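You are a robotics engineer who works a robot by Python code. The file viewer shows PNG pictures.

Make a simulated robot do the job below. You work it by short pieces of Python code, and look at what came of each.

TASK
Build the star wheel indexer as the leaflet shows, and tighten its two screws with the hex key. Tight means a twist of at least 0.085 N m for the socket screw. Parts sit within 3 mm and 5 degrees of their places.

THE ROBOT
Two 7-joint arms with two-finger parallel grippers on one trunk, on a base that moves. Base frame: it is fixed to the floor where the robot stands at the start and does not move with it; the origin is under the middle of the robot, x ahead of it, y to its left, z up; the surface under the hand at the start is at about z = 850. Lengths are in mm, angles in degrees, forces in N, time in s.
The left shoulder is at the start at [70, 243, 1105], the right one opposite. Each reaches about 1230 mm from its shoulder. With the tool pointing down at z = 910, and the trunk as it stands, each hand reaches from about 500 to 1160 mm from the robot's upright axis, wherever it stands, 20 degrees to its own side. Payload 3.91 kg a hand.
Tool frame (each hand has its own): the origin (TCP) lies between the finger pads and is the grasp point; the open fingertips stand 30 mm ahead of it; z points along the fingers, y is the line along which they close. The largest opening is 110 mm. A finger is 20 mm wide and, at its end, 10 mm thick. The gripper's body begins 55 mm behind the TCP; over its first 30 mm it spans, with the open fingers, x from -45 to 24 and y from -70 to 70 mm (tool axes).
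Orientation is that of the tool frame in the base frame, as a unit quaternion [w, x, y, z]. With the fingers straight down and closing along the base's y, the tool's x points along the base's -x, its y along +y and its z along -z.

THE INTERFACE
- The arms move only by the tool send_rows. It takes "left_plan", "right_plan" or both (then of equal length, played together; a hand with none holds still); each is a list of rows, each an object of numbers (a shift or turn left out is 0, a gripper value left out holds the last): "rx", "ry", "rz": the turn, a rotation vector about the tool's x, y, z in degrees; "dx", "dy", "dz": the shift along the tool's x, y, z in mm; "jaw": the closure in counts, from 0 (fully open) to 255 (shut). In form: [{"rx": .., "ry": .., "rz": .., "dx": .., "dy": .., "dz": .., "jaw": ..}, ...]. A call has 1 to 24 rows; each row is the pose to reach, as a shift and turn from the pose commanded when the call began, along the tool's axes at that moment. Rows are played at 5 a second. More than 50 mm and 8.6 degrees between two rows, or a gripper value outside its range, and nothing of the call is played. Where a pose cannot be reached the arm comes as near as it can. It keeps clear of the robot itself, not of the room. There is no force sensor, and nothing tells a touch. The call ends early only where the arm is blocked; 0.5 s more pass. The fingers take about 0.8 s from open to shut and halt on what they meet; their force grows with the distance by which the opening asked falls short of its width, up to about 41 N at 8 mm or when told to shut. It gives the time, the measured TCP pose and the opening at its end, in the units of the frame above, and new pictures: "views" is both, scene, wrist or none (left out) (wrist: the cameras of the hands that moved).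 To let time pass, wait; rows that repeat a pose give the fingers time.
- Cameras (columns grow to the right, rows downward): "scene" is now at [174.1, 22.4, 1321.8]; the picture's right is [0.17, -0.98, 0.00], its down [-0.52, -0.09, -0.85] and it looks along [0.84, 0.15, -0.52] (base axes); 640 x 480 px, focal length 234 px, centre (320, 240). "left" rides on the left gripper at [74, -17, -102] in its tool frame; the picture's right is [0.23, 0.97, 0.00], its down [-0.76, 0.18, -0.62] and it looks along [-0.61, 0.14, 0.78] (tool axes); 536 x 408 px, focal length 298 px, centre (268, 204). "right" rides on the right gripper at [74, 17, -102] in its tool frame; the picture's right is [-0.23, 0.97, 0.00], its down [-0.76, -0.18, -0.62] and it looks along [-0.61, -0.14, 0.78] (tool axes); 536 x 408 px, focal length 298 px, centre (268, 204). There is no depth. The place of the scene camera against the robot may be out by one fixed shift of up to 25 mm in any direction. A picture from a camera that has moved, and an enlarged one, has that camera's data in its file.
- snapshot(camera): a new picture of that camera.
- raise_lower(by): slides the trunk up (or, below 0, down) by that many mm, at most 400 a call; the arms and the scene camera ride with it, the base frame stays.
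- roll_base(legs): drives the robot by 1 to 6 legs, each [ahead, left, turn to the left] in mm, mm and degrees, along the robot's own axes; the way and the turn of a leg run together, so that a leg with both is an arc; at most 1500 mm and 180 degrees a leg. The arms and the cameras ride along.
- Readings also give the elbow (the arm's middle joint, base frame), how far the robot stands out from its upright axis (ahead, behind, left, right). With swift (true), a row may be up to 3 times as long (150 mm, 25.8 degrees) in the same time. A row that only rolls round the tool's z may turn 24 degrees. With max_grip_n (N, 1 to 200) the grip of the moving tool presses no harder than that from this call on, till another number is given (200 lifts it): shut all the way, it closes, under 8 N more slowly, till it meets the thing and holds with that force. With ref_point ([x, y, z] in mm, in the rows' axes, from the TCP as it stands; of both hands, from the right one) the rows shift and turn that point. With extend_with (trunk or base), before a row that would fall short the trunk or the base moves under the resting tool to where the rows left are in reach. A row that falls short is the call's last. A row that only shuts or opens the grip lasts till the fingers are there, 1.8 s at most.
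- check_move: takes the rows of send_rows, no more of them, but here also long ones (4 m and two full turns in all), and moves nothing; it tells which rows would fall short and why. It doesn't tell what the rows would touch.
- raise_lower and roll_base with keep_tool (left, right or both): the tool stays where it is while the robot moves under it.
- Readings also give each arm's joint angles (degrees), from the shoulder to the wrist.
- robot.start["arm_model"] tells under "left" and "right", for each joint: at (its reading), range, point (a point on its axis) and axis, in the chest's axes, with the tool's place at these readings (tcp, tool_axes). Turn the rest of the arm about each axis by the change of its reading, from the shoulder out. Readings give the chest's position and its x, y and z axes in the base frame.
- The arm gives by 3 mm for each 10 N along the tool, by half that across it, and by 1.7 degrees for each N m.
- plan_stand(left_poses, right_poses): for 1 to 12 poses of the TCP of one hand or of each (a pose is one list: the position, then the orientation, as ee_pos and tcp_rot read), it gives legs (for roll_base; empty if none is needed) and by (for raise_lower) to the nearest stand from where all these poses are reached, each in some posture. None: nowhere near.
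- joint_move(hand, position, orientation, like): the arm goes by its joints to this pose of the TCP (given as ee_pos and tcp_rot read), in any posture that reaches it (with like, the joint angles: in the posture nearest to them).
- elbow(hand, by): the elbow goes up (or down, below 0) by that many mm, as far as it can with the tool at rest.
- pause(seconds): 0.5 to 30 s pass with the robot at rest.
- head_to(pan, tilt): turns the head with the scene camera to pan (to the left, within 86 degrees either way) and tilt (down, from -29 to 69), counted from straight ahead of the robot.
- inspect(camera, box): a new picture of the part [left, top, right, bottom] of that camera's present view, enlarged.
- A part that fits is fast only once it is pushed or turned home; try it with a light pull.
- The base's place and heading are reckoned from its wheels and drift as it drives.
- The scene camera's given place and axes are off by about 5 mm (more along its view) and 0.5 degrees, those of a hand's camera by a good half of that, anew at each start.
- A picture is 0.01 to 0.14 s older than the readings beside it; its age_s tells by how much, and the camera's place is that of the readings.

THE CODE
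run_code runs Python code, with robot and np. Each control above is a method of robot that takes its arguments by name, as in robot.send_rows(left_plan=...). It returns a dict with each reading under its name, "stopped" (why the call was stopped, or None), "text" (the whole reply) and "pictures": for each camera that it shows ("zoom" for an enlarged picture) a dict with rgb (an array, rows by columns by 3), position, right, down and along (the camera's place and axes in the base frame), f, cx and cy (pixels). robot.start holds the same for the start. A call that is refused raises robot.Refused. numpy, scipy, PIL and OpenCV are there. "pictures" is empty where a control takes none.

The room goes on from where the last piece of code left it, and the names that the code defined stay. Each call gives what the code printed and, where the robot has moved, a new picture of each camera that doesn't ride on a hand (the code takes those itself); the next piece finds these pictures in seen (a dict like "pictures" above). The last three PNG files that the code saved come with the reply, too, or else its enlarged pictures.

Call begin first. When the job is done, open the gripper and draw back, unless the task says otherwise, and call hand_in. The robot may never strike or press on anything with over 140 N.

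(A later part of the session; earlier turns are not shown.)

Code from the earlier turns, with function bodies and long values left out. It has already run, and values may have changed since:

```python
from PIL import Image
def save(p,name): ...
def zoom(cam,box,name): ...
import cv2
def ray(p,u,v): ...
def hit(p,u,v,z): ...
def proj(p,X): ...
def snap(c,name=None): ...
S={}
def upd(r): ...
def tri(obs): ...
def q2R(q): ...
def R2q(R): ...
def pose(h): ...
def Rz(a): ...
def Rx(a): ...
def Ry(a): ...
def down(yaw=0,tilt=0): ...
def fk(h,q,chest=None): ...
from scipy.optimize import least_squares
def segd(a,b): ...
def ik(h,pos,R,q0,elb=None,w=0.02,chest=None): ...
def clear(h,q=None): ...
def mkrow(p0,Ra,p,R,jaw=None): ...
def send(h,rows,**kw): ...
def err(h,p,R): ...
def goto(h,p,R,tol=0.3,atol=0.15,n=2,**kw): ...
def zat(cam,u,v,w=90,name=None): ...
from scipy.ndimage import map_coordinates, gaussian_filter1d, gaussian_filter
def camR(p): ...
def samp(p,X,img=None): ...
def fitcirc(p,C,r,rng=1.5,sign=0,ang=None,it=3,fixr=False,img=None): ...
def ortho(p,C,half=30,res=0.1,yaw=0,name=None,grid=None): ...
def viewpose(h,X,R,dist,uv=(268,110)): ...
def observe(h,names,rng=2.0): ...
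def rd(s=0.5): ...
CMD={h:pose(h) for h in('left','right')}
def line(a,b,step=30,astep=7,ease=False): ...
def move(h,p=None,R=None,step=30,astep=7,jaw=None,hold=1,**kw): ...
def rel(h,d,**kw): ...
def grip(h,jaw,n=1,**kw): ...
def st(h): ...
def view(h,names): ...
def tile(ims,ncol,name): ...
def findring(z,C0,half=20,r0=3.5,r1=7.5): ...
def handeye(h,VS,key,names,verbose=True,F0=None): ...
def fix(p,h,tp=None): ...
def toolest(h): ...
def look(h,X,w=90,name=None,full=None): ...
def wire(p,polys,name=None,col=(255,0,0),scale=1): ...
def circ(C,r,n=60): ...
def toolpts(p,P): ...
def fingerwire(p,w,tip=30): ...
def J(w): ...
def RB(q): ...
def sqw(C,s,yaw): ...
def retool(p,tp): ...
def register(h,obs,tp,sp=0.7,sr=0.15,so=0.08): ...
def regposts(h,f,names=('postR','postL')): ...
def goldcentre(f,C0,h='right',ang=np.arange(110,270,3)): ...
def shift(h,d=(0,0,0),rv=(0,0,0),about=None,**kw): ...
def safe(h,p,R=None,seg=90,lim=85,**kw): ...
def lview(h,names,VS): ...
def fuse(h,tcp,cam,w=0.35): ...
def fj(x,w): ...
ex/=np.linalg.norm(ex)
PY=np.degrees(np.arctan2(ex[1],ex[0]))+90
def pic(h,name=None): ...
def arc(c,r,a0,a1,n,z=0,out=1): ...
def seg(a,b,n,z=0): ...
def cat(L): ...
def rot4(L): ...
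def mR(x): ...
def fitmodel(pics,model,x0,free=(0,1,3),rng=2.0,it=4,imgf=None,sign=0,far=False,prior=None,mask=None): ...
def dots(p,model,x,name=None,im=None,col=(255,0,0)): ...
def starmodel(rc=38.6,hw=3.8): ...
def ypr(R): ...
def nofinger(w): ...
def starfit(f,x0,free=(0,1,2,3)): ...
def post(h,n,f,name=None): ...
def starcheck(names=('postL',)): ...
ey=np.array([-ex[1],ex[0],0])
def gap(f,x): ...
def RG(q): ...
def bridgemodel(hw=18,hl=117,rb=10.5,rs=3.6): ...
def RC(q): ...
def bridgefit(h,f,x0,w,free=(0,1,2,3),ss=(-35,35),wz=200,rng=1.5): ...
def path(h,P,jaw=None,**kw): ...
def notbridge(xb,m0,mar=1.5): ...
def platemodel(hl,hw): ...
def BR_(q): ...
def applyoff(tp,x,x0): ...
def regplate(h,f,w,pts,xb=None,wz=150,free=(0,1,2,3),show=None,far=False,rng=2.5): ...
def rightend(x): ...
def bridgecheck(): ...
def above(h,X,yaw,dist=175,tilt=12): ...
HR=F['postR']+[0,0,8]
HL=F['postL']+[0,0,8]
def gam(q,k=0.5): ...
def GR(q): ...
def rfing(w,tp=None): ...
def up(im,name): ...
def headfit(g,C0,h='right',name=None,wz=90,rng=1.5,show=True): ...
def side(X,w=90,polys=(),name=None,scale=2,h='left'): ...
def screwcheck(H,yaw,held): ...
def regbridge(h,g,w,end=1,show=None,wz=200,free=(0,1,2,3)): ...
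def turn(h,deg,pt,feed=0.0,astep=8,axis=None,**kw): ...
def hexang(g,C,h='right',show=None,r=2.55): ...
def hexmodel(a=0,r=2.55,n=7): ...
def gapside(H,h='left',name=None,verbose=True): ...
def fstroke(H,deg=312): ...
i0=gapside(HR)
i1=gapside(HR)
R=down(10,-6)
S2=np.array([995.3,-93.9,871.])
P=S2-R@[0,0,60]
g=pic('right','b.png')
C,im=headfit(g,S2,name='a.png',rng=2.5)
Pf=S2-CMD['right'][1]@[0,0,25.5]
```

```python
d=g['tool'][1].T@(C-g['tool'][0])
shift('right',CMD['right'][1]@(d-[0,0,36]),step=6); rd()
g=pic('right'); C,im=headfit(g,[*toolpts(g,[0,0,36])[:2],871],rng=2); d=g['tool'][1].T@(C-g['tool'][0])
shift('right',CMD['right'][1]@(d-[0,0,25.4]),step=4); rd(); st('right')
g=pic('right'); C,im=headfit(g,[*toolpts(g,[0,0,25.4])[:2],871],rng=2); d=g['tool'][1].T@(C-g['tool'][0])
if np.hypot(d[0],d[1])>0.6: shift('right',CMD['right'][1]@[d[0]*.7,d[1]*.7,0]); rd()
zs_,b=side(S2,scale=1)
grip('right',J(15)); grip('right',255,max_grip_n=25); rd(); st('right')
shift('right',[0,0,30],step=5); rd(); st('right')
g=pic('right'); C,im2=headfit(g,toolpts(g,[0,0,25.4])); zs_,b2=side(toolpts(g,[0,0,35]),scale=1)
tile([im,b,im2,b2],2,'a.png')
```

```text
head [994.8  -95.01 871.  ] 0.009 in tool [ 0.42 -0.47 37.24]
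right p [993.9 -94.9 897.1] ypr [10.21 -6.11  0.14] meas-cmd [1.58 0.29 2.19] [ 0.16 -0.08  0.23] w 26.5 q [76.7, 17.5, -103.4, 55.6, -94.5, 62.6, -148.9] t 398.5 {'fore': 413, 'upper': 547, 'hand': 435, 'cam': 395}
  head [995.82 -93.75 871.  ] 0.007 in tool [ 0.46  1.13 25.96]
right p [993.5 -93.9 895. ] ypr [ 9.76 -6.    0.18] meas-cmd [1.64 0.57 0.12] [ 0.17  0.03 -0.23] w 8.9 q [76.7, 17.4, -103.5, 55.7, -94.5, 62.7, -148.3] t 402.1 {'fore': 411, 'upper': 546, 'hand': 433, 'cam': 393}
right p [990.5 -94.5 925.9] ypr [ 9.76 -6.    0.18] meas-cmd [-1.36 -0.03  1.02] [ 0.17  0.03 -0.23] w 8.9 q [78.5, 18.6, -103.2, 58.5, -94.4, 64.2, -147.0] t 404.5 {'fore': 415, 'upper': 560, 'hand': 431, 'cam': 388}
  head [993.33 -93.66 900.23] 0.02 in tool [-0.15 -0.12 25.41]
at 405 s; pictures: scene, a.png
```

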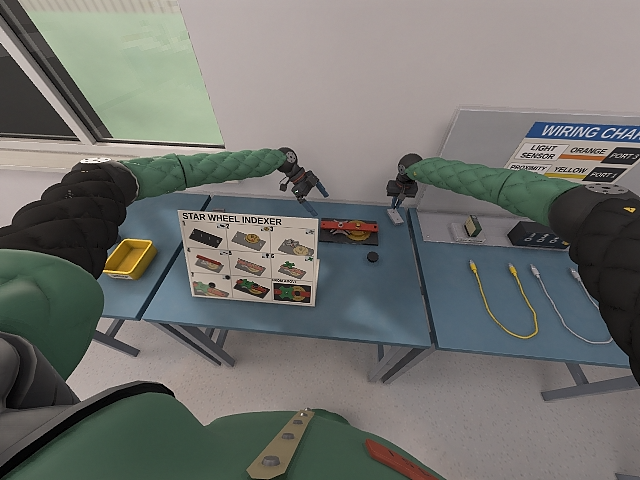

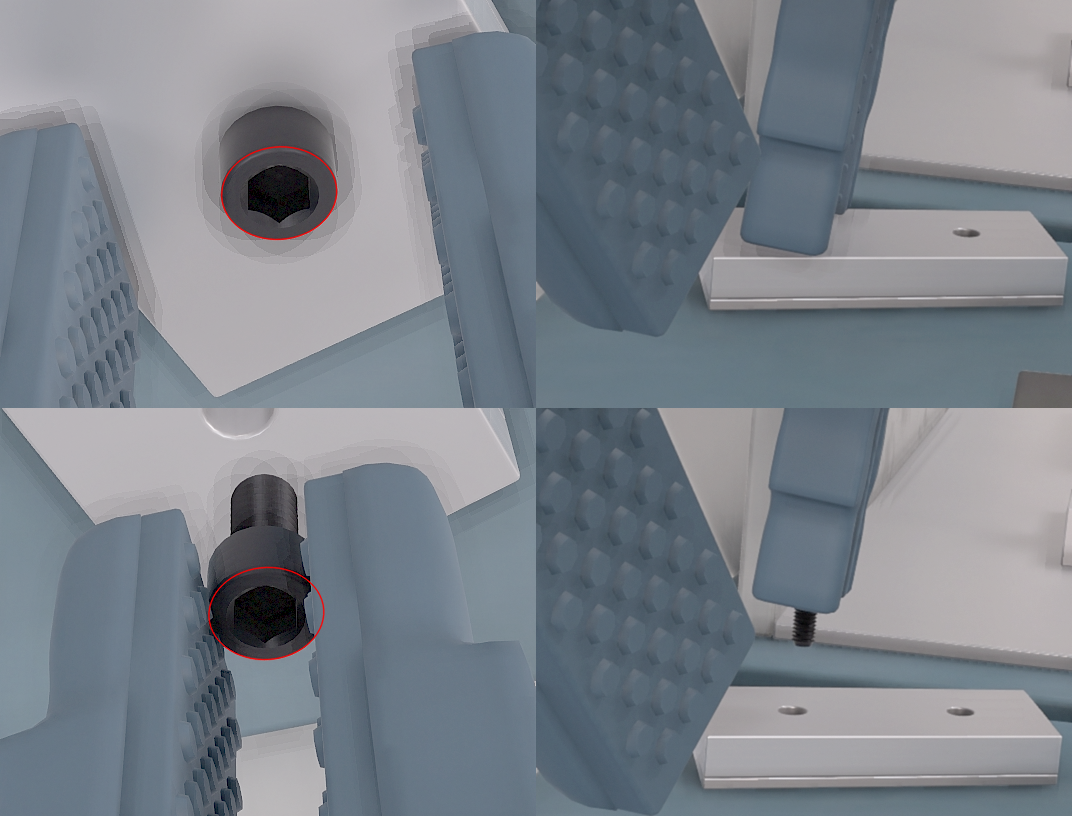

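```python
heldW=np.array([-0.15,-0.12,25.4])
move('right',[940,-70,960],down(10,-6))
zl=look('left',HL,90,'b.png')
R=down(-97,-40); P=viewpose('left',HL+[0,0,10],R,380,(268,175))+[0,0,0]; print(P)
print(safe('left',P,R)); rd(); st('left')
R=down(48,-6)
print(safe('right',[860,60,965],down(25,-6)),safe('right',np.r_[HL[:2]-(R@heldW)[:2],965],R)); st('right')
move('right',np.r_[HL[:2]-(R@heldW)[:2],939],step=6); rd(); st('right')
d=screwcheck(HL,48,heldW)
```

```text
[817.03 426.92 985.61]
True
left p [816.6 428.2 986. ] ypr [-97.16 -39.77   0.  ] meas-cmd [-0.43  1.28  0.39] [ 0.23 -0.03 -0.16] w 110.0 q [66.7, 58.4, -84.5, 78.8, 122.4, -68.0, -90.6] t 410.6 {'fore': 126, 'upper': 277, 'hand': 261, 'cam': 288}
True True
right p [816.8 183.2 965.9] ypr [48.   -5.86 -0.1 ] meas-cmd [0.48 1.23 0.9 ] [-0.17  0.02 -0.01] w 8.9 q [81.2, 7.1, -105.0, 76.4, -98.2, 66.5, -155.5] t 416.4 {'fore': 179, 'upper': 470, 'hand': 187, 'cam': 141}
right p [817.5 181.3 941.1] ypr [47.84 -5.9   0.02] meas-cmd [ 1.18 -0.67  2.1 ] [-0.06  0.08 -0.16] w 8.9 q [79.6, 6.6, -105.7, 74.8, -99.0, 65.2, -156.1] t 418.6 {'fore': 169, 'upper': 459, 'hand': 184, 'cam': 143}
  head [818.88 183.88 915.51] 0.02 in tool [-0.13 -0.12 25.4 ]
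  hole-screw [ -0.88  -1.01 -23.16] along 0.85 across -1.04 0.021 lag 1.76
at 419 s; pictures: scene, b.png, a.png
```

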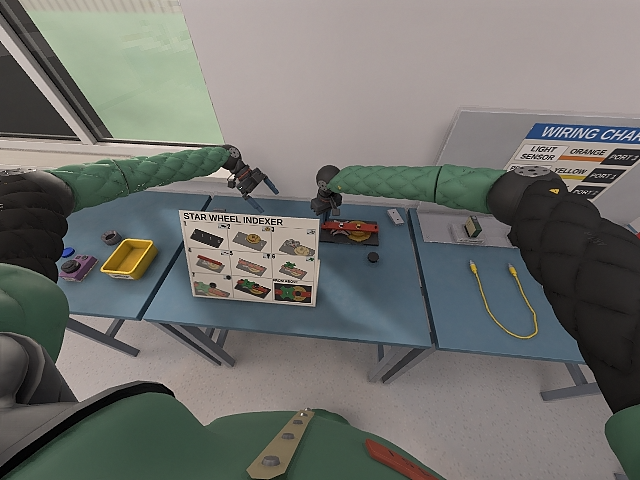

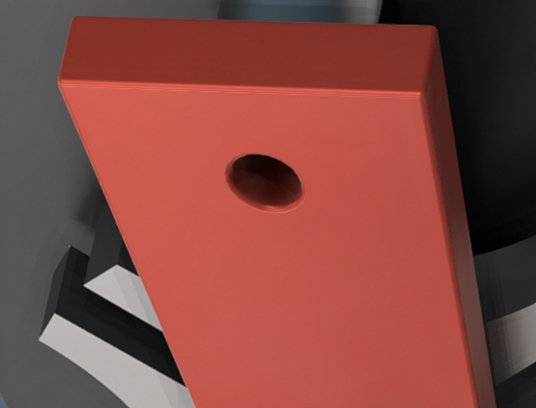

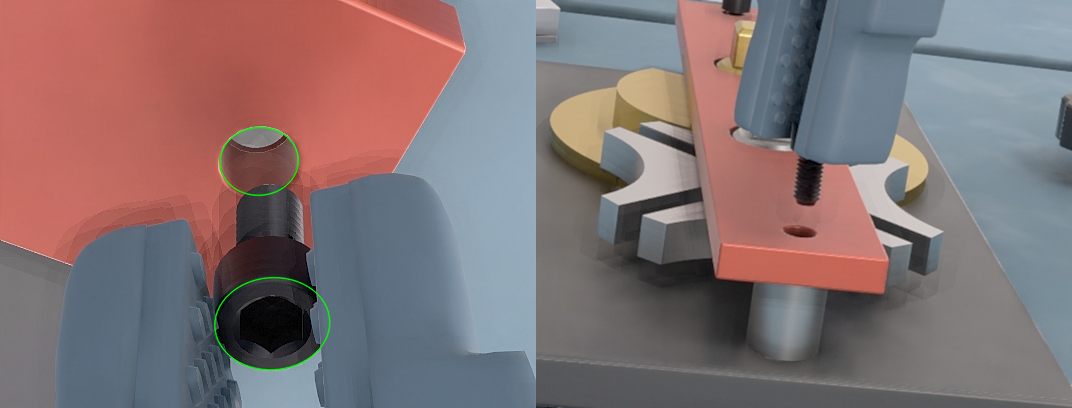

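```python
g=pic('right'); C,im=headfit(g,toolpts(g,heldW))
zr=look('right',HL+[0,0,10],90,full=g); Ch,r,e=fitcirc(zr,HL,3.65,rng=2,img=RC(zr),sign=1,ang=48+np.arange(90,271,5),fixr=True,it=4)
wire(gam(zr,0.7),[circ(Ch,3.65),circ(Ch-[0,0,8],3.65),circ(Ch-[0,0,8],3.2),circ(C,4.85),circ(C-[0,0,6],5),circ(C-[0,0,17.0],3)],'a.png',col=(0,255,0),scale=2)
zs_,_=side(HL+[0,0,5],name='b.png',polys=[circ(Ch,3.65),circ(C-[0,0,17.3],3),[C,C-[0,0,23]]])
```

```text
head [818.88 183.89 915.51] 0.022 in tool [-0.13 -0.11 25.4 ]
at 419 s; pictures: a.png, b.png
```

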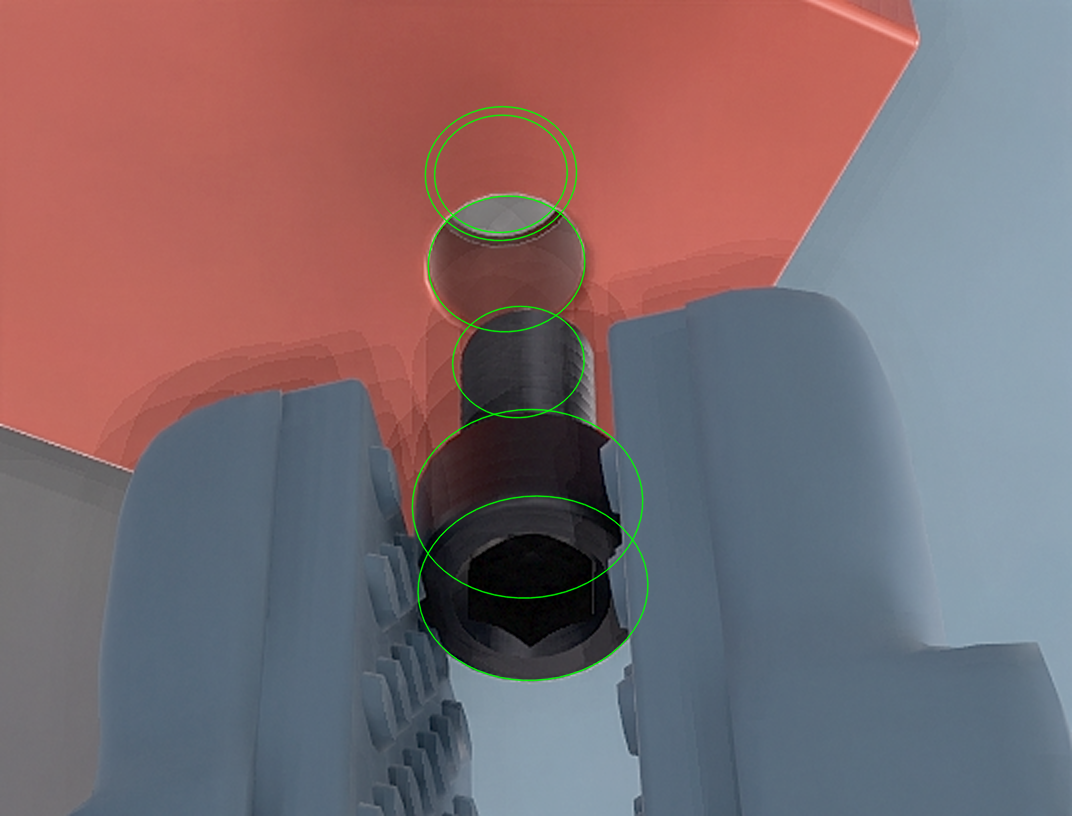

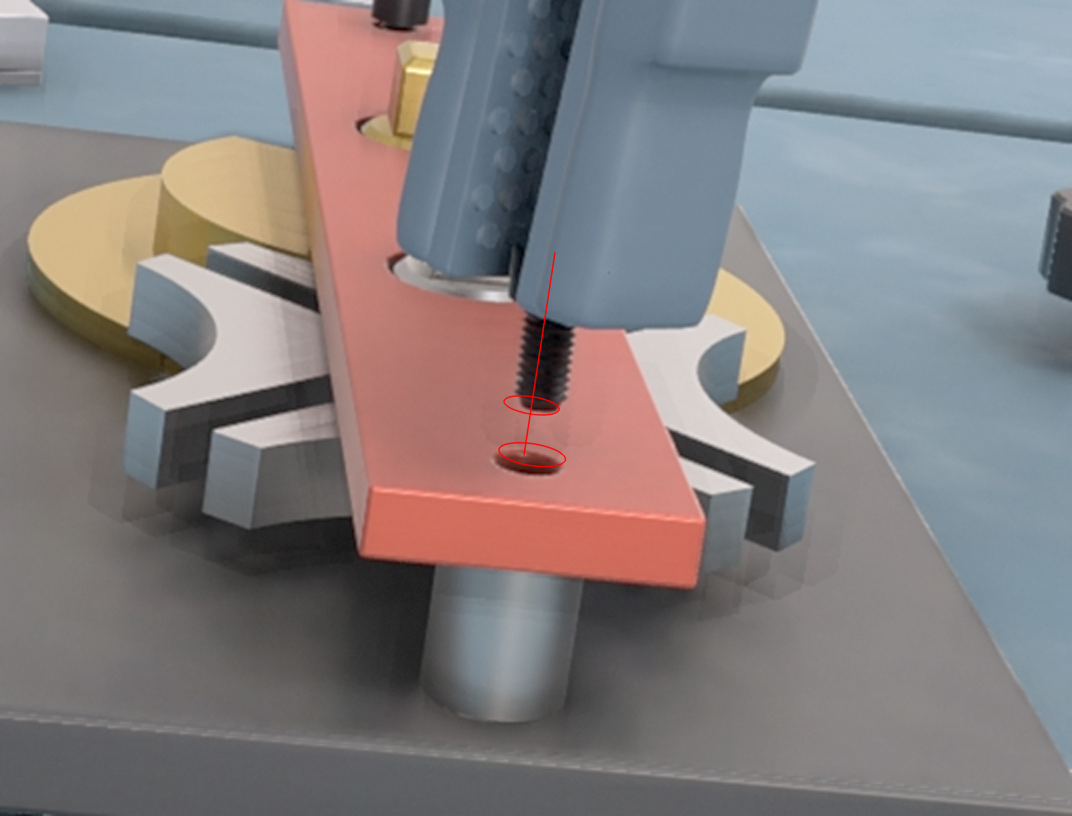

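```python
def shank(z,C,zr,thr=0.5):
    """lateral centre of the dark shank at heights zr, in the vertical plane through C facing the camera"""
    d=C-z['position']; d[2]=0; d/=np.linalg.norm(d); n=np.array([d[1],-d[0],0])
    a=np.arange(-5.5,5.5,0.04); out=[]
    I=np.asarray(z['rgb'],float)[...,0]
    for zz in zr:
        pr=np.mean([samp(z,np.array([C[0],C[1],zz+dz])+a[:,None]*n,I) for dz in np.linspace(-.5,.5,7)],0)
        G=gaussian_filter1d(pr,4,order=1); l=a[a<0][G[a<0].argmin()]; r=a[a>0][G[a>0].argmax()]; out.append(((l+r)/2,r-l))
    out=np.array(out); k=np.polyfit(zr-zr.mean(),out[:,0],1)
    print('  n',n[:2],'centre',out[:,0],'w',out[:,1].mean().round(2),'lean deg',np.degrees(k[0]).round(2)); return n,k,zr.mean()
zl=look('left',C-[0,0,12],90)
n1,k1,_=shank(zl,C,np.arange(899.5,906,1.))
n2,k2,_=shank(zr,C,np.arange(898.5,903,1.))
```

```text
n [-1.   -0.02] centre [0.86 0.84 0.76 0.76 0.7  0.68 0.66] w 5.3 lean deg -2.01
  n [ 0.62 -0.78] centre [-0.2  -0.16 -0.16 -0.1  -0.08] w 5.63 lean deg 1.72
at 419 s; pictures: 782_zoom.png
```

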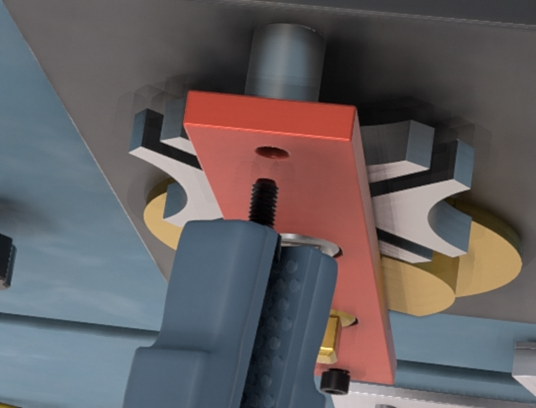

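```python
tip=C-[0,0,18]+[-0.7,0.2,0]
shift('right',0.3*ey+0.5*ex+[0,0,-4.5],[-0.5,-2,0],about=tip,step=2); rd()
def screwview(H,yaw,held,name='a.png'):
    g=pic('right'); C,im=headfit(g,toolpts(g,held))
    zr=look('right',H+[0,0,7],90,full=g); Ch,r,e=fitcirc(zr,H,3.65,rng=2,img=RC(zr),sign=1,ang=yaw+np.arange(110,251,5),fixr=True,it=4); d=Ch-C
    print('  hole-screw',d,'along',round(d@ex,2),'across',round(d@ey,2),round(e,3),'lag',round(g['tool'][0][2]-CMD['right'][0][2],2))
    a=wire(gam(zr,0.7),[circ(C,4.85)],col=(0,255,0)); b=gapside(H,verbose=False)
    tile([a,cv2.resize(b,(536,536))[64:472]],2,name); return d
d=screwview(HL,48,heldW)
```

```text
head [818.49 184.64 909.73] 0.02 in tool [-0.19 -0.2  25.41]
  hole-screw [ -0.76  -0.46 -17.38] along 0.33 across -0.82 0.024 lag 0.48
at 420 s; pictures: scene, a.png
```

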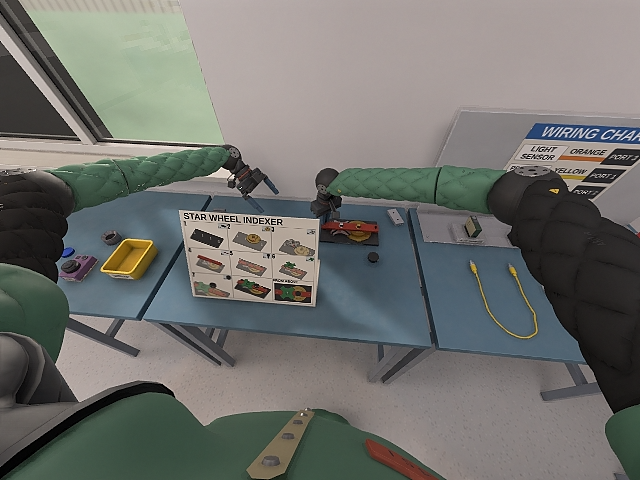

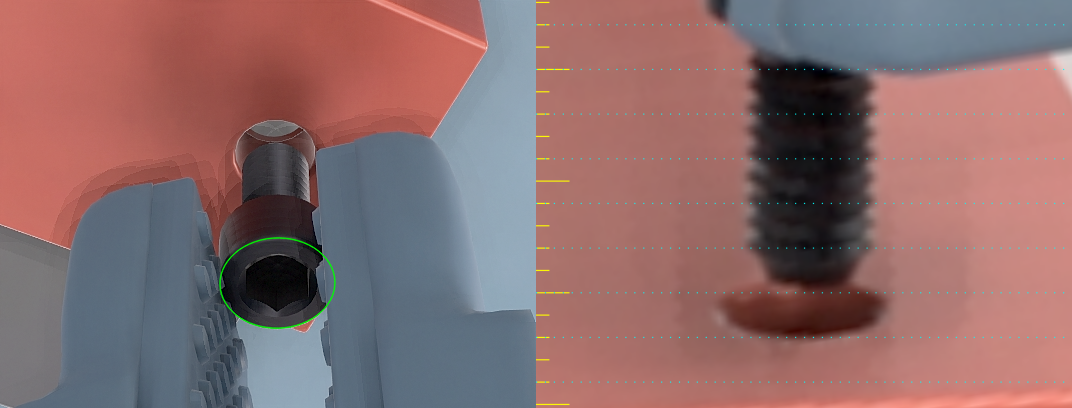

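```python
shift('right',0.3*ey-0.1*ex,step=2); shift('right',[0,0,-4],step=1.5); rd()
d=screwview(HL,48,heldW,'b.png')
for i in range(2):
    shift('right',[0,0,-3],step=1.5); rd()
    d=screwview(HL,48,heldW)
st('right')
```

```text
head [819.34 184.23 905.57] 0.02 in tool [-0.17 -0.21 25.4 ]
  hole-screw [ -0.99  -0.72 -13.22] along 0.54 across -1.1 0.091 lag 0.32
  head [819.4  184.94 902.05] 0.021 in tool [-0.7  -0.22 25.47]
  hole-screw [-1.53 -1.55 -9.69] along 1.27 across -1.77 0.027 lag -0.21
  head [818.1  184.91 900.14] 0.023 in tool [-0.66 -0.19 25.47]
  hole-screw [-1.34 -0.89 -7.79] along 0.65 across -1.47 0.033 lag 0.88
right p [814.9 182.3 925.3] ypr [48.   -7.16 -1.68] meas-cmd [-0.64  0.27  0.87] [ 0.25 -0.02 -0.19] w 8.9 q [79.2, 6.5, -106.9, 75.2, -101.9, 63.6, -154.2] t 425.4 {'fore': 160, 'upper': 457, 'hand': 175, 'cam': 141}
at 425 s; pictures: scene, b.png, a.png
```

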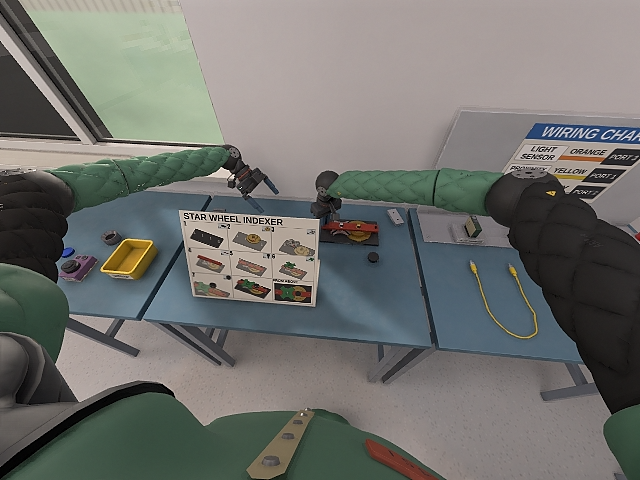

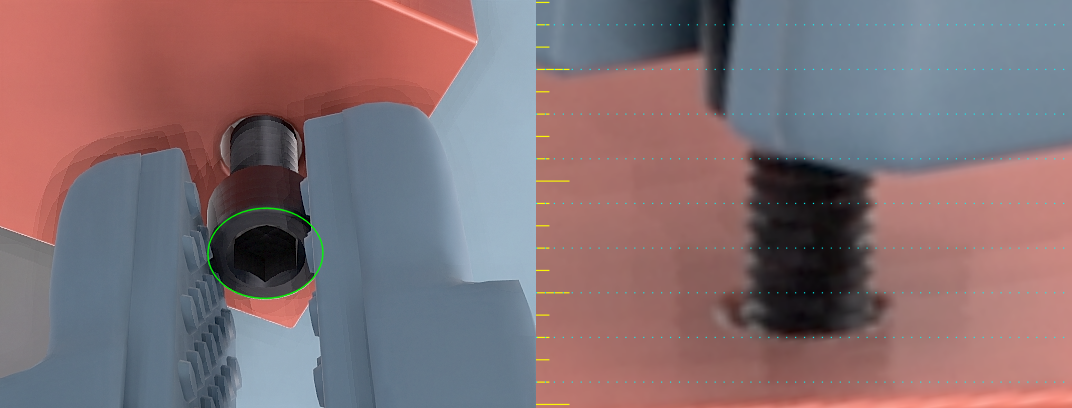

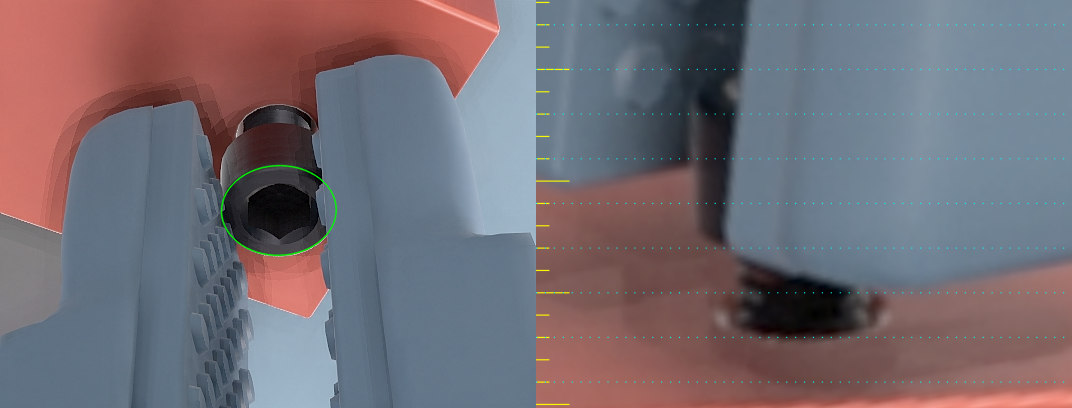

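```python
shift('right',[0,0,-1.0],step=1); ims=[]
for i in range(3):
    r=turn('right',-104,[0.1,-0.2,24.3],feed=0.25,axis=[0,0,1]); rd()
    g=pic('right'); C,im=headfit(g,toolpts(g,heldW)); st('right')
    ims+=[im,cv2.resize(gapside(HL,verbose=False),(536,536))[64:472]]
    if r['stopped']: break
tile(ims[::2]+ims[1::2],len(ims)//2,'a.png')
```

```text
head [819.04 182.95 900.44] 0.024 in tool [-0.74 -0.1  25.47]
right p [817.5 186.7 926. ] ypr [-55.86  -6.97  -1.63] meas-cmd [0.13 0.29 2.82] [ 0.11 -0.17 -0.04] w 8.4 q [76.6, 2.3, -103.2, 68.9, -103.4, 77.5, -53.1] t 429.4 {'fore': 154, 'upper': 411, 'hand': 194, 'cam': 170}
  head [817.58 182.92 899.46] 0.046 in tool [-0.8  -0.15 25.48]
right p [821.2 183.3 924.7] ypr [-159.8    -6.72   -2.13] meas-cmd [ 0.03 -0.27  1.77] [ 0.36 -0.12 -0.04] w 8.3 q [71.6, 3.6, -93.8, 64.8, -99.0, 80.9, 42.2] t 432.9 {'fore': 182, 'upper': 408, 'hand': 223, 'cam': 296}
  head [818.79 184.47 900.02] 0.048 in tool [-0.87 -0.21 25.49]
right p [818.4 180.7 925.9] ypr [96.11 -6.81 -1.75] meas-cmd [0.9  0.13 3.22] [-0.16  0.07 -0.08] w 8.3 q [66.9, 8.1, -87.5, 72.8, -110.2, 75.3, 149.2] t 436.3 {'fore': 171, 'upper': 442, 'hand': 194, 'cam': 217}
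at 436 s; pictures: scene, a.png
```

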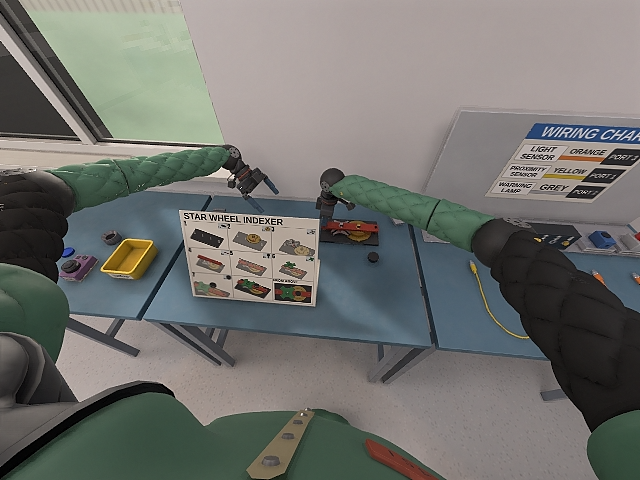

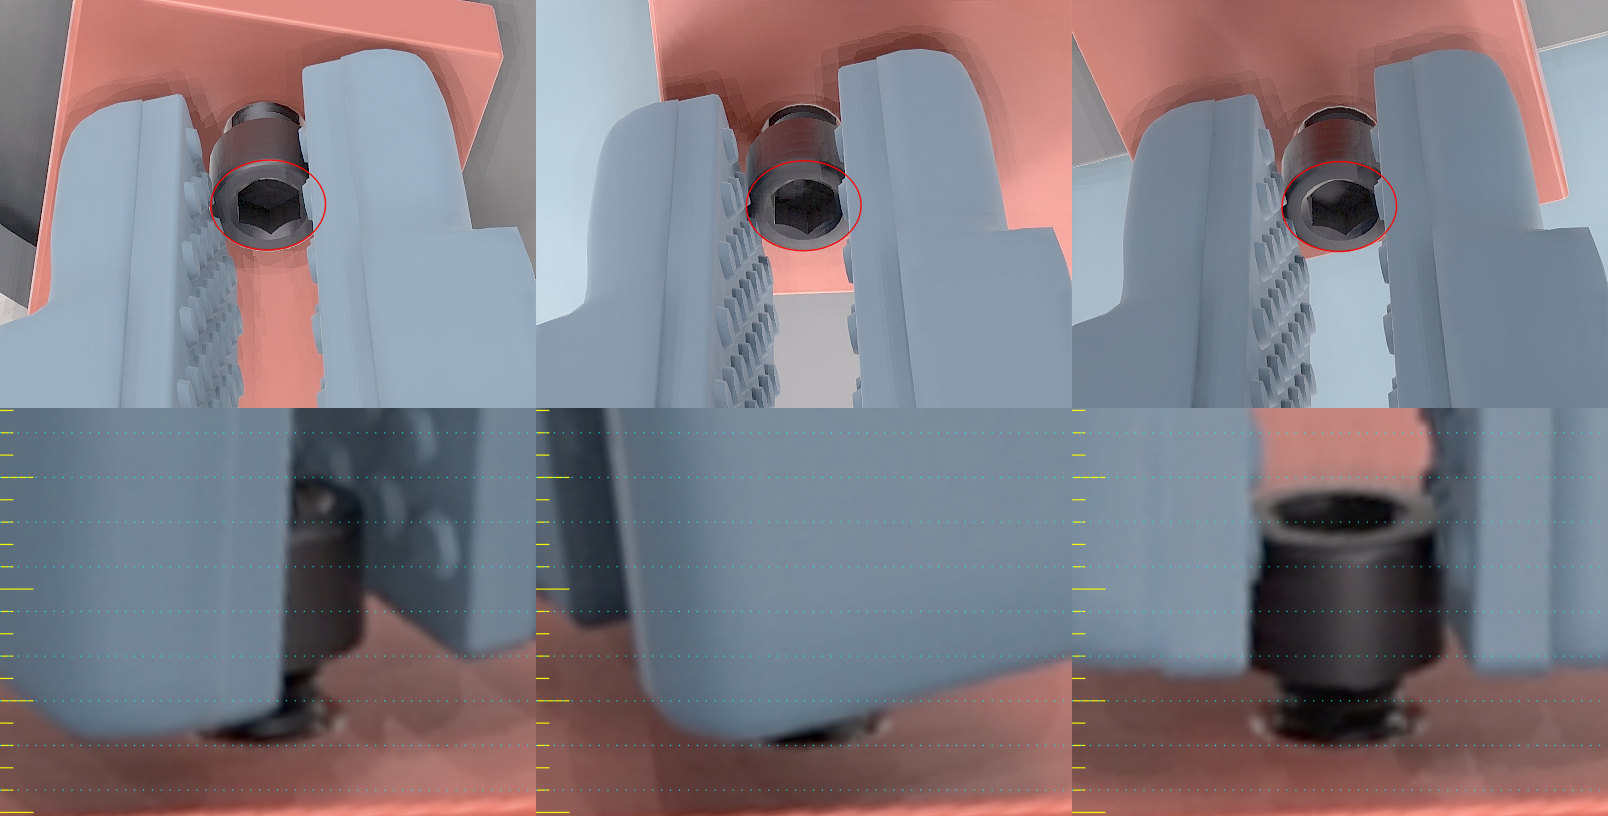

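```python
i0=gapside(HL,verbose=False)
shift('right',[0,0,4.0],step=2); rd(); st('right'); i1=gapside(HL,verbose=False)
shift('right',[0,0,-1.5],step=2); grip('right',J(24)); rd(); i2=gapside(HL,verbose=False)
tile([i0,i1,i2],3,'a.png')
```

```text
right p [818.5 180.8 926. ] ypr [96.27 -6.64 -1.75] meas-cmd [ 1.    0.23 -0.68] [-0.33  0.05  0.08] w 8.3 q [66.9, 8.1, -87.5, 73.0, -110.3, 75.5, 149.4] t 437.5 {'fore': 170, 'upper': 443, 'hand': 193, 'cam': 216}
at 439 s; pictures: scene, a.png
```

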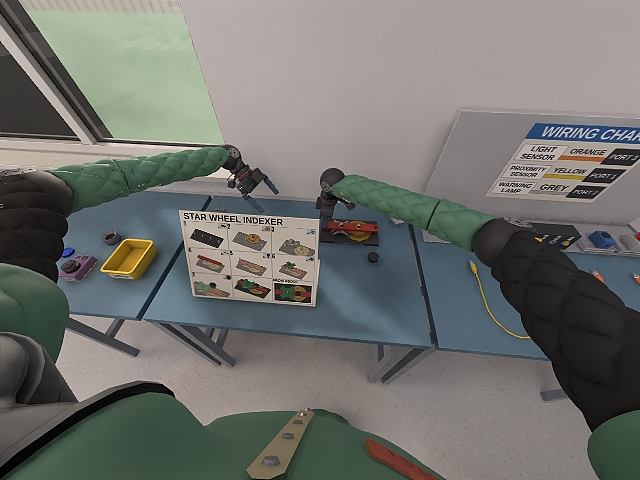

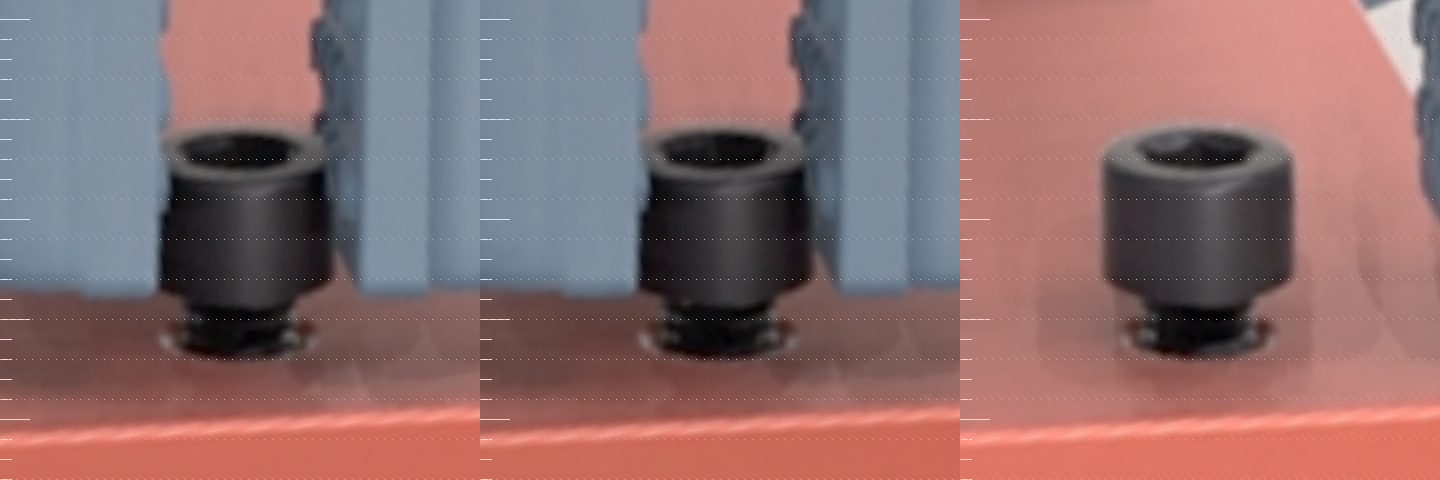

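```python
p,R=CMD['right']; c=p+R@[0,0,24.3]
Rn=Ry(0.25)@down(96); move('right',c+[0,0,0.8]-Rn@[0,0,24.3],Rn,astep=4); rd(); st('right')
ims=[]
for i in range(2):
    fstroke(HL); ims.append(gapside(HL))
tile(ims,2,'a.png')
```

```text
right p [819.  182.6 927. ] ypr [96.08  0.01 -0.16] meas-cmd [ 0.94 -0.98  0.83] [ 0.01 -0.41  0.08] w 24.5 q [68.7, 5.4, -89.6, 70.0, -110.2, 80.9, 150.0] t 440.8 {'fore': 165, 'upper': 420, 'hand': 200, 'cam': 213}
  head [816.78 182.91 903.3 ] 0.049 in tool [ 1.66  0.37 24.69]
right p [817.8 183.4 926.8] ypr [47.9   0.1   0.05] meas-cmd [0.42 0.12 1.63] [-0.05 -0.15 -0.1 ] w 7.5 q [78.2, 4.1, -105.1, 69.8, -96.2, 70.9, -159.6] t 447.4 {'fore': 172, 'upper': 433, 'hand': 200, 'cam': 153}
right p [817.9 183.  926.4] ypr [95.75  0.01 -0.16] meas-cmd [ 0.76 -0.35  2.09] [ 0.01 -0.41 -0.25] w 7.5 q [68.3, 5.4, -89.1, 70.1, -110.5, 81.1, 150.3] t 456.4 {'fore': 164, 'upper': 419, 'hand': 200, 'cam': 212}
  elev 19.0
  head [818.09 182.87 901.33] 0.039 in tool [ 0.3  -0.03 24.7 ]
right p [817.7 182.3 925.5] ypr [47.8   0.16  0.2 ] meas-cmd [ 0.54 -1.04  1.19] [ 0.01  0.01 -0.2 ] w 7.5 q [78.2, 4.2, -105.0, 70.0, -96.4, 70.8, -159.4] t 465.0 {'fore': 173, 'upper': 434, 'hand': 200, 'cam': 154}
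right p [818.7 183.5 925.1] ypr [95.75 -0.07 -0.25] meas-cmd [1.78 0.09 1.66] [ 0.09 -0.49 -0.25] w 7.6 q [68.7, 5.6, -89.8, 70.3, -110.0, 80.6, 150.4] t 474.1 {'fore': 164, 'upper': 420, 'hand': 199, 'cam': 212}
  elev 18.9
at 476 s; pictures: scene, a.png
```

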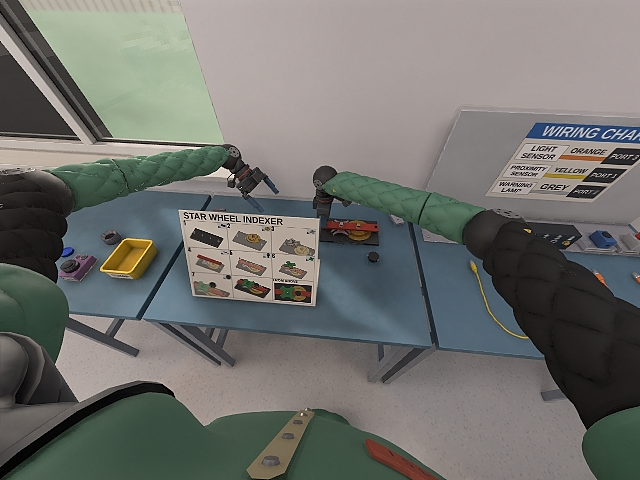

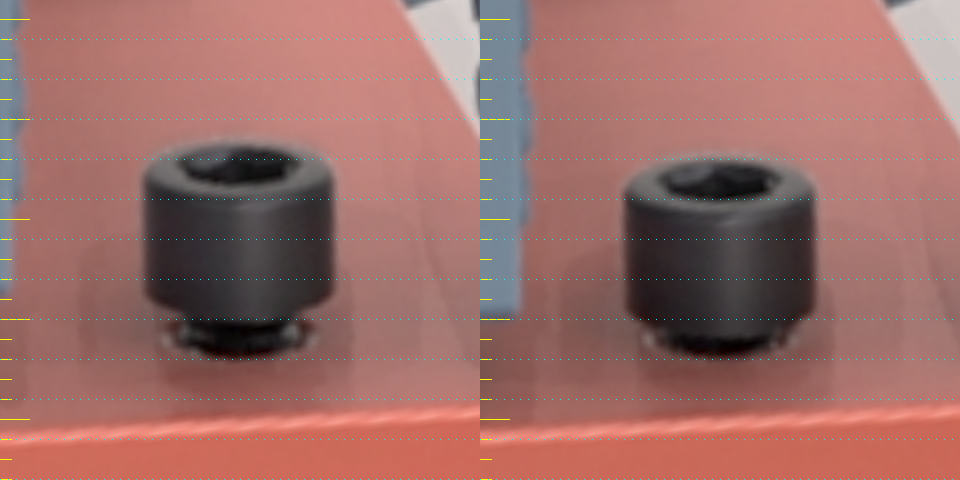

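```python
shift('right',[0,0,50],step=12); turn('right',274,[0,0,30],astep=24)
print(safe('right',[830,-60,1040],down(10)),safe('right',[760,-150,1150],down(10))); st('right')
KEY=np.array([692,492,872.])
print(safe('left',[800,430,1060],down(-80)))
r=upd(robot.elbow(hand='left',by=200)); st('left'); print(S['left_elbow'])
R=down(-80); P=viewpose('left',KEY,R,230,(268,100)); print(P)
q,e,pts=ik('left',P,R,np.array(S['left_joint angles'])); print(q,clear('left',q))
```

```text
True True
right p [ 758.4 -150.7 1149.8] ypr [ 9.98 -0.24  0.09] meas-cmd [-1.6 -0.7 -0.2] [ 0.13 -0.22 -0.02] w 23.6 q [93.1, 42.3, -100.6, 106.4, -90.9, 80.5, -125.9] t 487.6 {'fore': 408, 'upper': 712, 'hand': 337, 'cam': 355}
True
left p [ 797.2  430.4 1059.5] ypr [-80.18   0.24   0.1 ] meas-cmd [-2.8  0.4 -0.5] [ 0.25 -0.06 -0.18] w 110.0 q [115.7, 47.1, -146.4, 95.4, 106.8, -52.8, -45.9] t 493.1 {'fore': 256, 'upper': 447, 'hand': 222, 'cam': 229}
[427.2, 624.0, 1549.5]
[691.06 495.43 989.38]
[ 110.23   60.93 -144.    103.09   92.27  -52.7   -43.29] {'fore': 142, 'upper': 432, 'hand': 134, 'cam': 134}
at 493 s; pictures: scene
```

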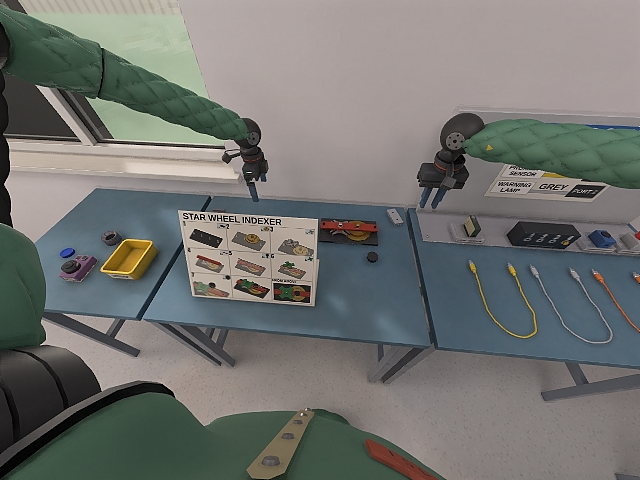

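```python
print(safe('left',P+[10,0,0],R)); rd(); st('left')
fk1=pic('left'); zk1=look('left',KEY,170,'a.png',fk1)
R=down(-170); P=viewpose('left',KEY,R,230,(268,140)); print(P)
print(safe('left',P,R)); rd(); st('left')
fk2=pic('left','c.png'); zk2=look('left',KEY,170,'b.png',fk2)
```

```text
True
left p [700.8 498.6 990.4] ypr [-80.02   0.32   0.03] meas-cmd [-0.26  3.17  1.02] [ 0.32  0.03 -0.02] w 110.0 q [96.9, 66.9, -123.7, 103.2, 85.5, -62.6, -43.4] t 496.5 {'fore': 138, 'upper': 412, 'hand': 135, 'cam': 135}
[719.58 503.33 978.21]
True
left p [718.6 503.6 979.3] ypr [-169.9    -0.08   -0.35] meas-cmd [-0.98  0.27  1.09] [0.33 0.14 0.1 ] w 110.0 q [92.0, 65.2, -120.4, 99.2, 85.3, -61.6, -134.9] t 502.7 {'fore': 140, 'upper': 399, 'hand': 155, 'cam': 229}
at 503 s; pictures: scene, a.png, c.png, b.png
```

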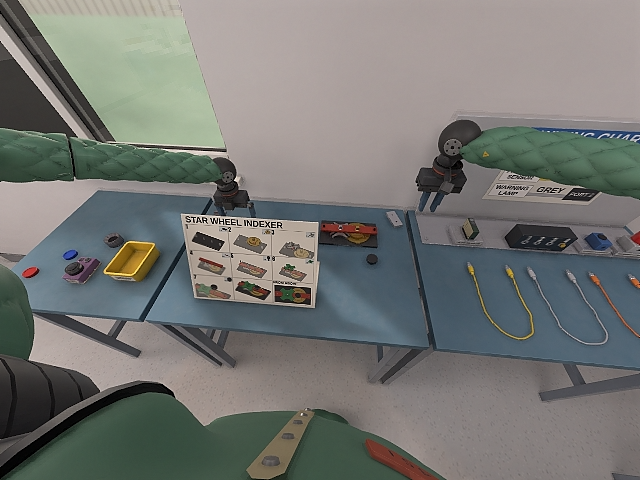

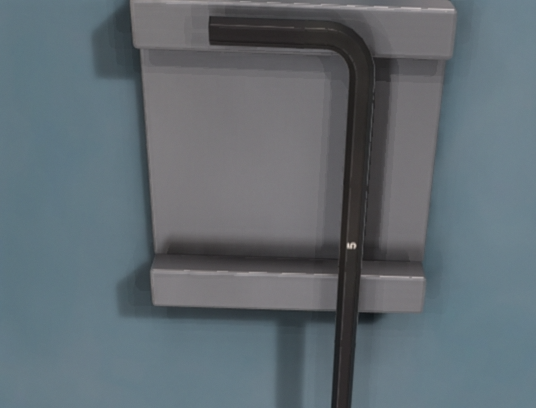

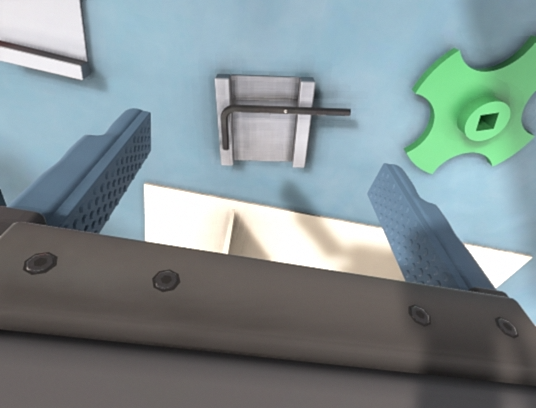

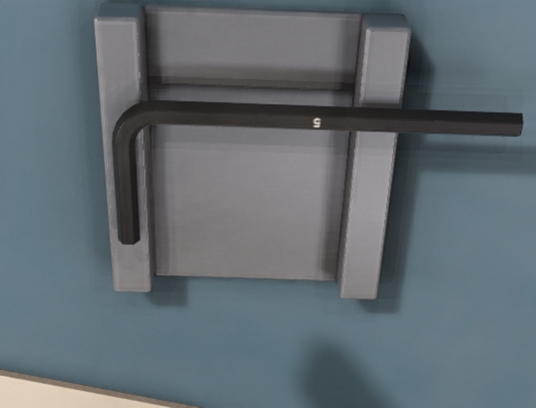

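```python
print(tri([(zk1,351,246),(zk2,316,123)]),tri([(zk1,209,34),(zk2,129,243)]),tri([(zk1,153,305),(zk2,376,298)]),tri([(zk1,134,48),(zk2,149,291)]))
zk=tri([(zk1,351,246),(zk2,316,123)])[0][2]
tile([ortho(gam(q,0.6),[700,485,zk],55,0.16,grid=10) for q in(zk1,zk2)],2,'a.png')
print([Rz(-PY)@hit(fk2,u,v,855) for u,v in((144,183),(532,256),(235,209))])
```

```text
(array([714.38, 490.23, 870.49]), array([0.03, 0.03])) (array([667.73, 519.64, 869.58]), array([0.04, 0.04])) (array([675.32, 453.68, 863.98]), array([0.1, 0.1])) (array([653.67, 509.85, 864.93]), array([0.1, 0.1]))
[array([685.67, 468.15, 855.  ]), array([687.81,  49.04, 855.  ]), array([675.23, 382.17, 855.  ])]
at 503 s; pictures: a.png
```

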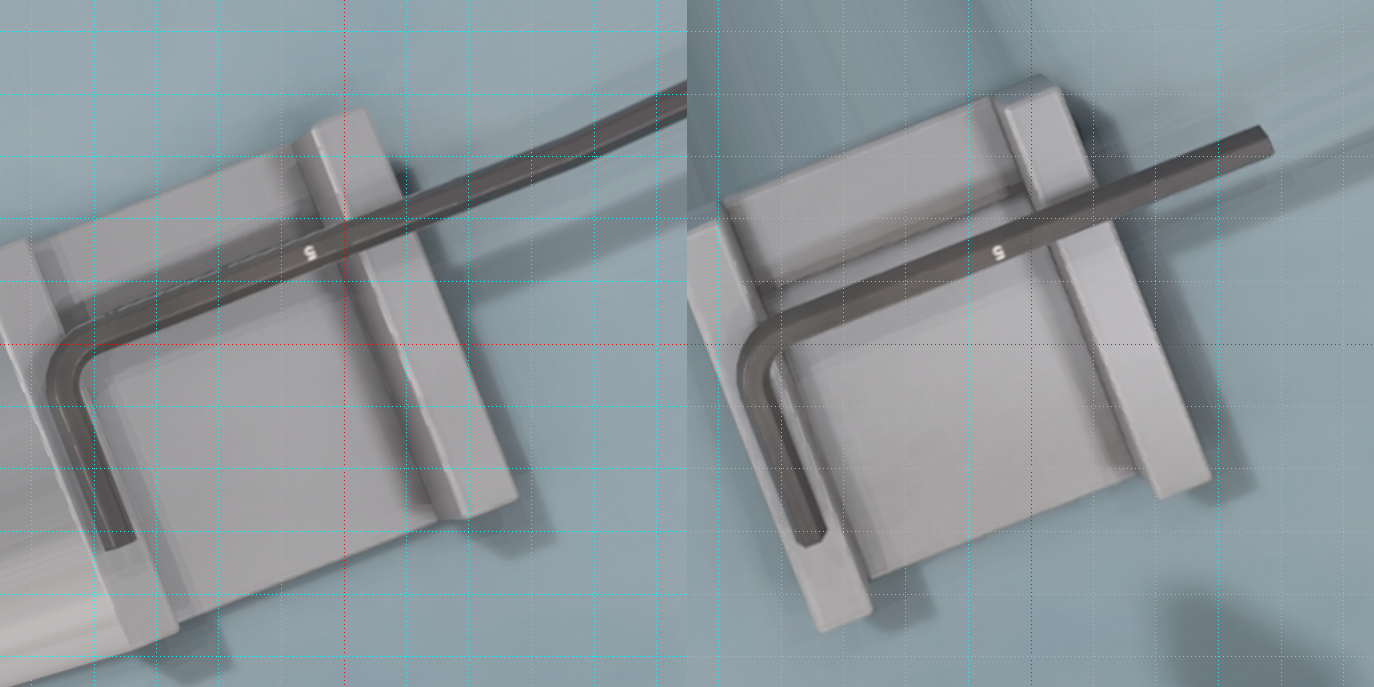

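```python
def band(z,C,dirv,ss,half=7,img=None,nrm=None):
    """centre line of a dark bar: returns the points found, in the plane through C spanned by dirv and nrm"""
    dirv=np.array(dirv,float); 
    if nrm is None: nrm=np.cross([0,0,1.],dirv)
    nrm=np.array(nrm)/np.linalg.norm(nrm); a=np.arange(-half,half,0.04); I=GR(z) if img is None else img; out=[]
    for s in ss:
        pr=np.mean([samp(z,np.array(C)+(s+ds)*dirv+a[:,None]*nrm,I) for ds in (-.4,0,.4)],0); G=gaussian_filter1d(pr,4,order=1)
        best=None
        for w in range(int(4.6/0.04),int(6.3/0.04)):
            sc=G[w:]-G[:-w]; j=sc.argmax()
            if best is None or sc[j]>best[0]: best=(sc[j],(a[j]+a[j+w])/2,w*0.04)
        out.append((s,best[1],best[2]))
    out=np.array(out); k=least_squares(lambda k:k[0]*out[:,0]+k[1]-out[:,1],[0,np.median(out[:,1])],loss='cauchy',f_scale=0.1)
    return k.x,np.median(out[:,2]),np.median(np.abs(k.fun)),nrm
def U(a): return np.array([np.cos(np.radians(a)),np.sin(np.radians(a)),0])
K0=np.array([698.5,532.5,867.3])
for q in (zk1,zk2): print(band(q,K0,U(-68.7),np.arange(14,70,2.)),band(q,K0,U(-158.7),np.arange(14,31,1.)))
print(hit(zk2,522,124,867.3))
grip('left',J(26))
move('left',[745,470,1005]); r=upd(robot.elbow(hand='left',by=200)); turn('left',281,[0,0,0],astep=20); st('left')
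```

```text
(array([ 0.  , -0.47]), np.float64(5.28), np.float64(0.020514785914100636), array([ 0.93,  0.36, -0.  ])) (array([0.  , 0.54]), np.float64(5.5200000000000005), np.float64(0.0050371615611422005), array([ 0.36, -0.93,  0.  ]))
(array([ 0.  , -0.67]), np.float64(5.5600000000000005), np.float64(0.020121170645575004), array([ 0.93,  0.36, -0.  ])) (array([0.  , 0.58]), np.float64(5.44), np.float64(0.007068523387117498), array([ 0.36, -0.93,  0.  ]))
[732.1 445.8 867.3]
left p [ 745.   470.2 1005.7] ypr [111.1   -0.06  -0.09] meas-cmd [-0.   0.2  0.7] [ 0.09 -0.06  0.1 ] w 26.1 q [76.8, 64.7, -96.8, 98.7, 80.6, -72.0, 146.9] t 509.7 {'fore': 153, 'upper': 358, 'hand': 175, 'cam': 190}
at 510 s; pictures: scene
```

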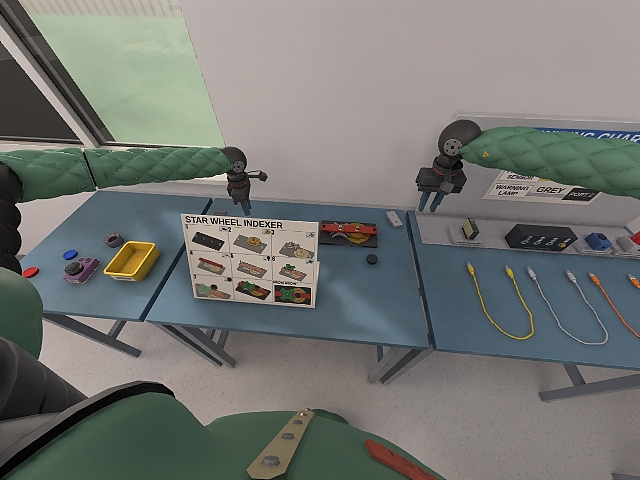

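```python
K0=np.array([698.2,531.8,867.3]); KD=U(-68.6); KEY0=(K0.copy(),KD.copy())
r=upd(robot.elbow(hand='left',by=200)); st('left')
G=K0+78*KD
print(safe('left',[G[0]+1,G[1]-1,915],down(111.4),seg=35,step=12)); rd(); st('left')
f=pic('left'); z=look('left',K0+60*KD,170,'a.png',f)
k,w,e,n=band(z,K0,KD,np.arange(40,90,2.)); print(k,w,e); Gm=G+n*(k[0]*78+k[1]); print(f['tool'][1].T@(Gm-f['tool'][0]))
```

```text
left p [ 743.9  470.6 1007. ] ypr [110.78  -0.04  -0.25] meas-cmd [-1.1  0.6  2. ] [ 0.12 -0.22 -0.22] w 26.1 q [86.7, 63.7, -109.9, 98.8, 84.0, -67.3, 147.5] t 511.7 {'fore': 164, 'upper': 376, 'hand': 175, 'cam': 189}
True
left p [726.7 459.7 914.9] ypr [111.35  -0.06  -0.09] meas-cmd [-0.96  1.52 -0.1 ] [ 0.09 -0.06 -0.05] w 26.1 q [79.8, 61.1, -111.3, 96.4, 80.1, -60.4, 150.3] t 516.3 {'fore': 98, 'upper': 338, 'hand': 156, 'cam': 176}
[ 0.   -0.23] 5.28 0.008008272929801469
[ 0.38 -0.12 47.89]
at 516 s; pictures: scene, a.png
```

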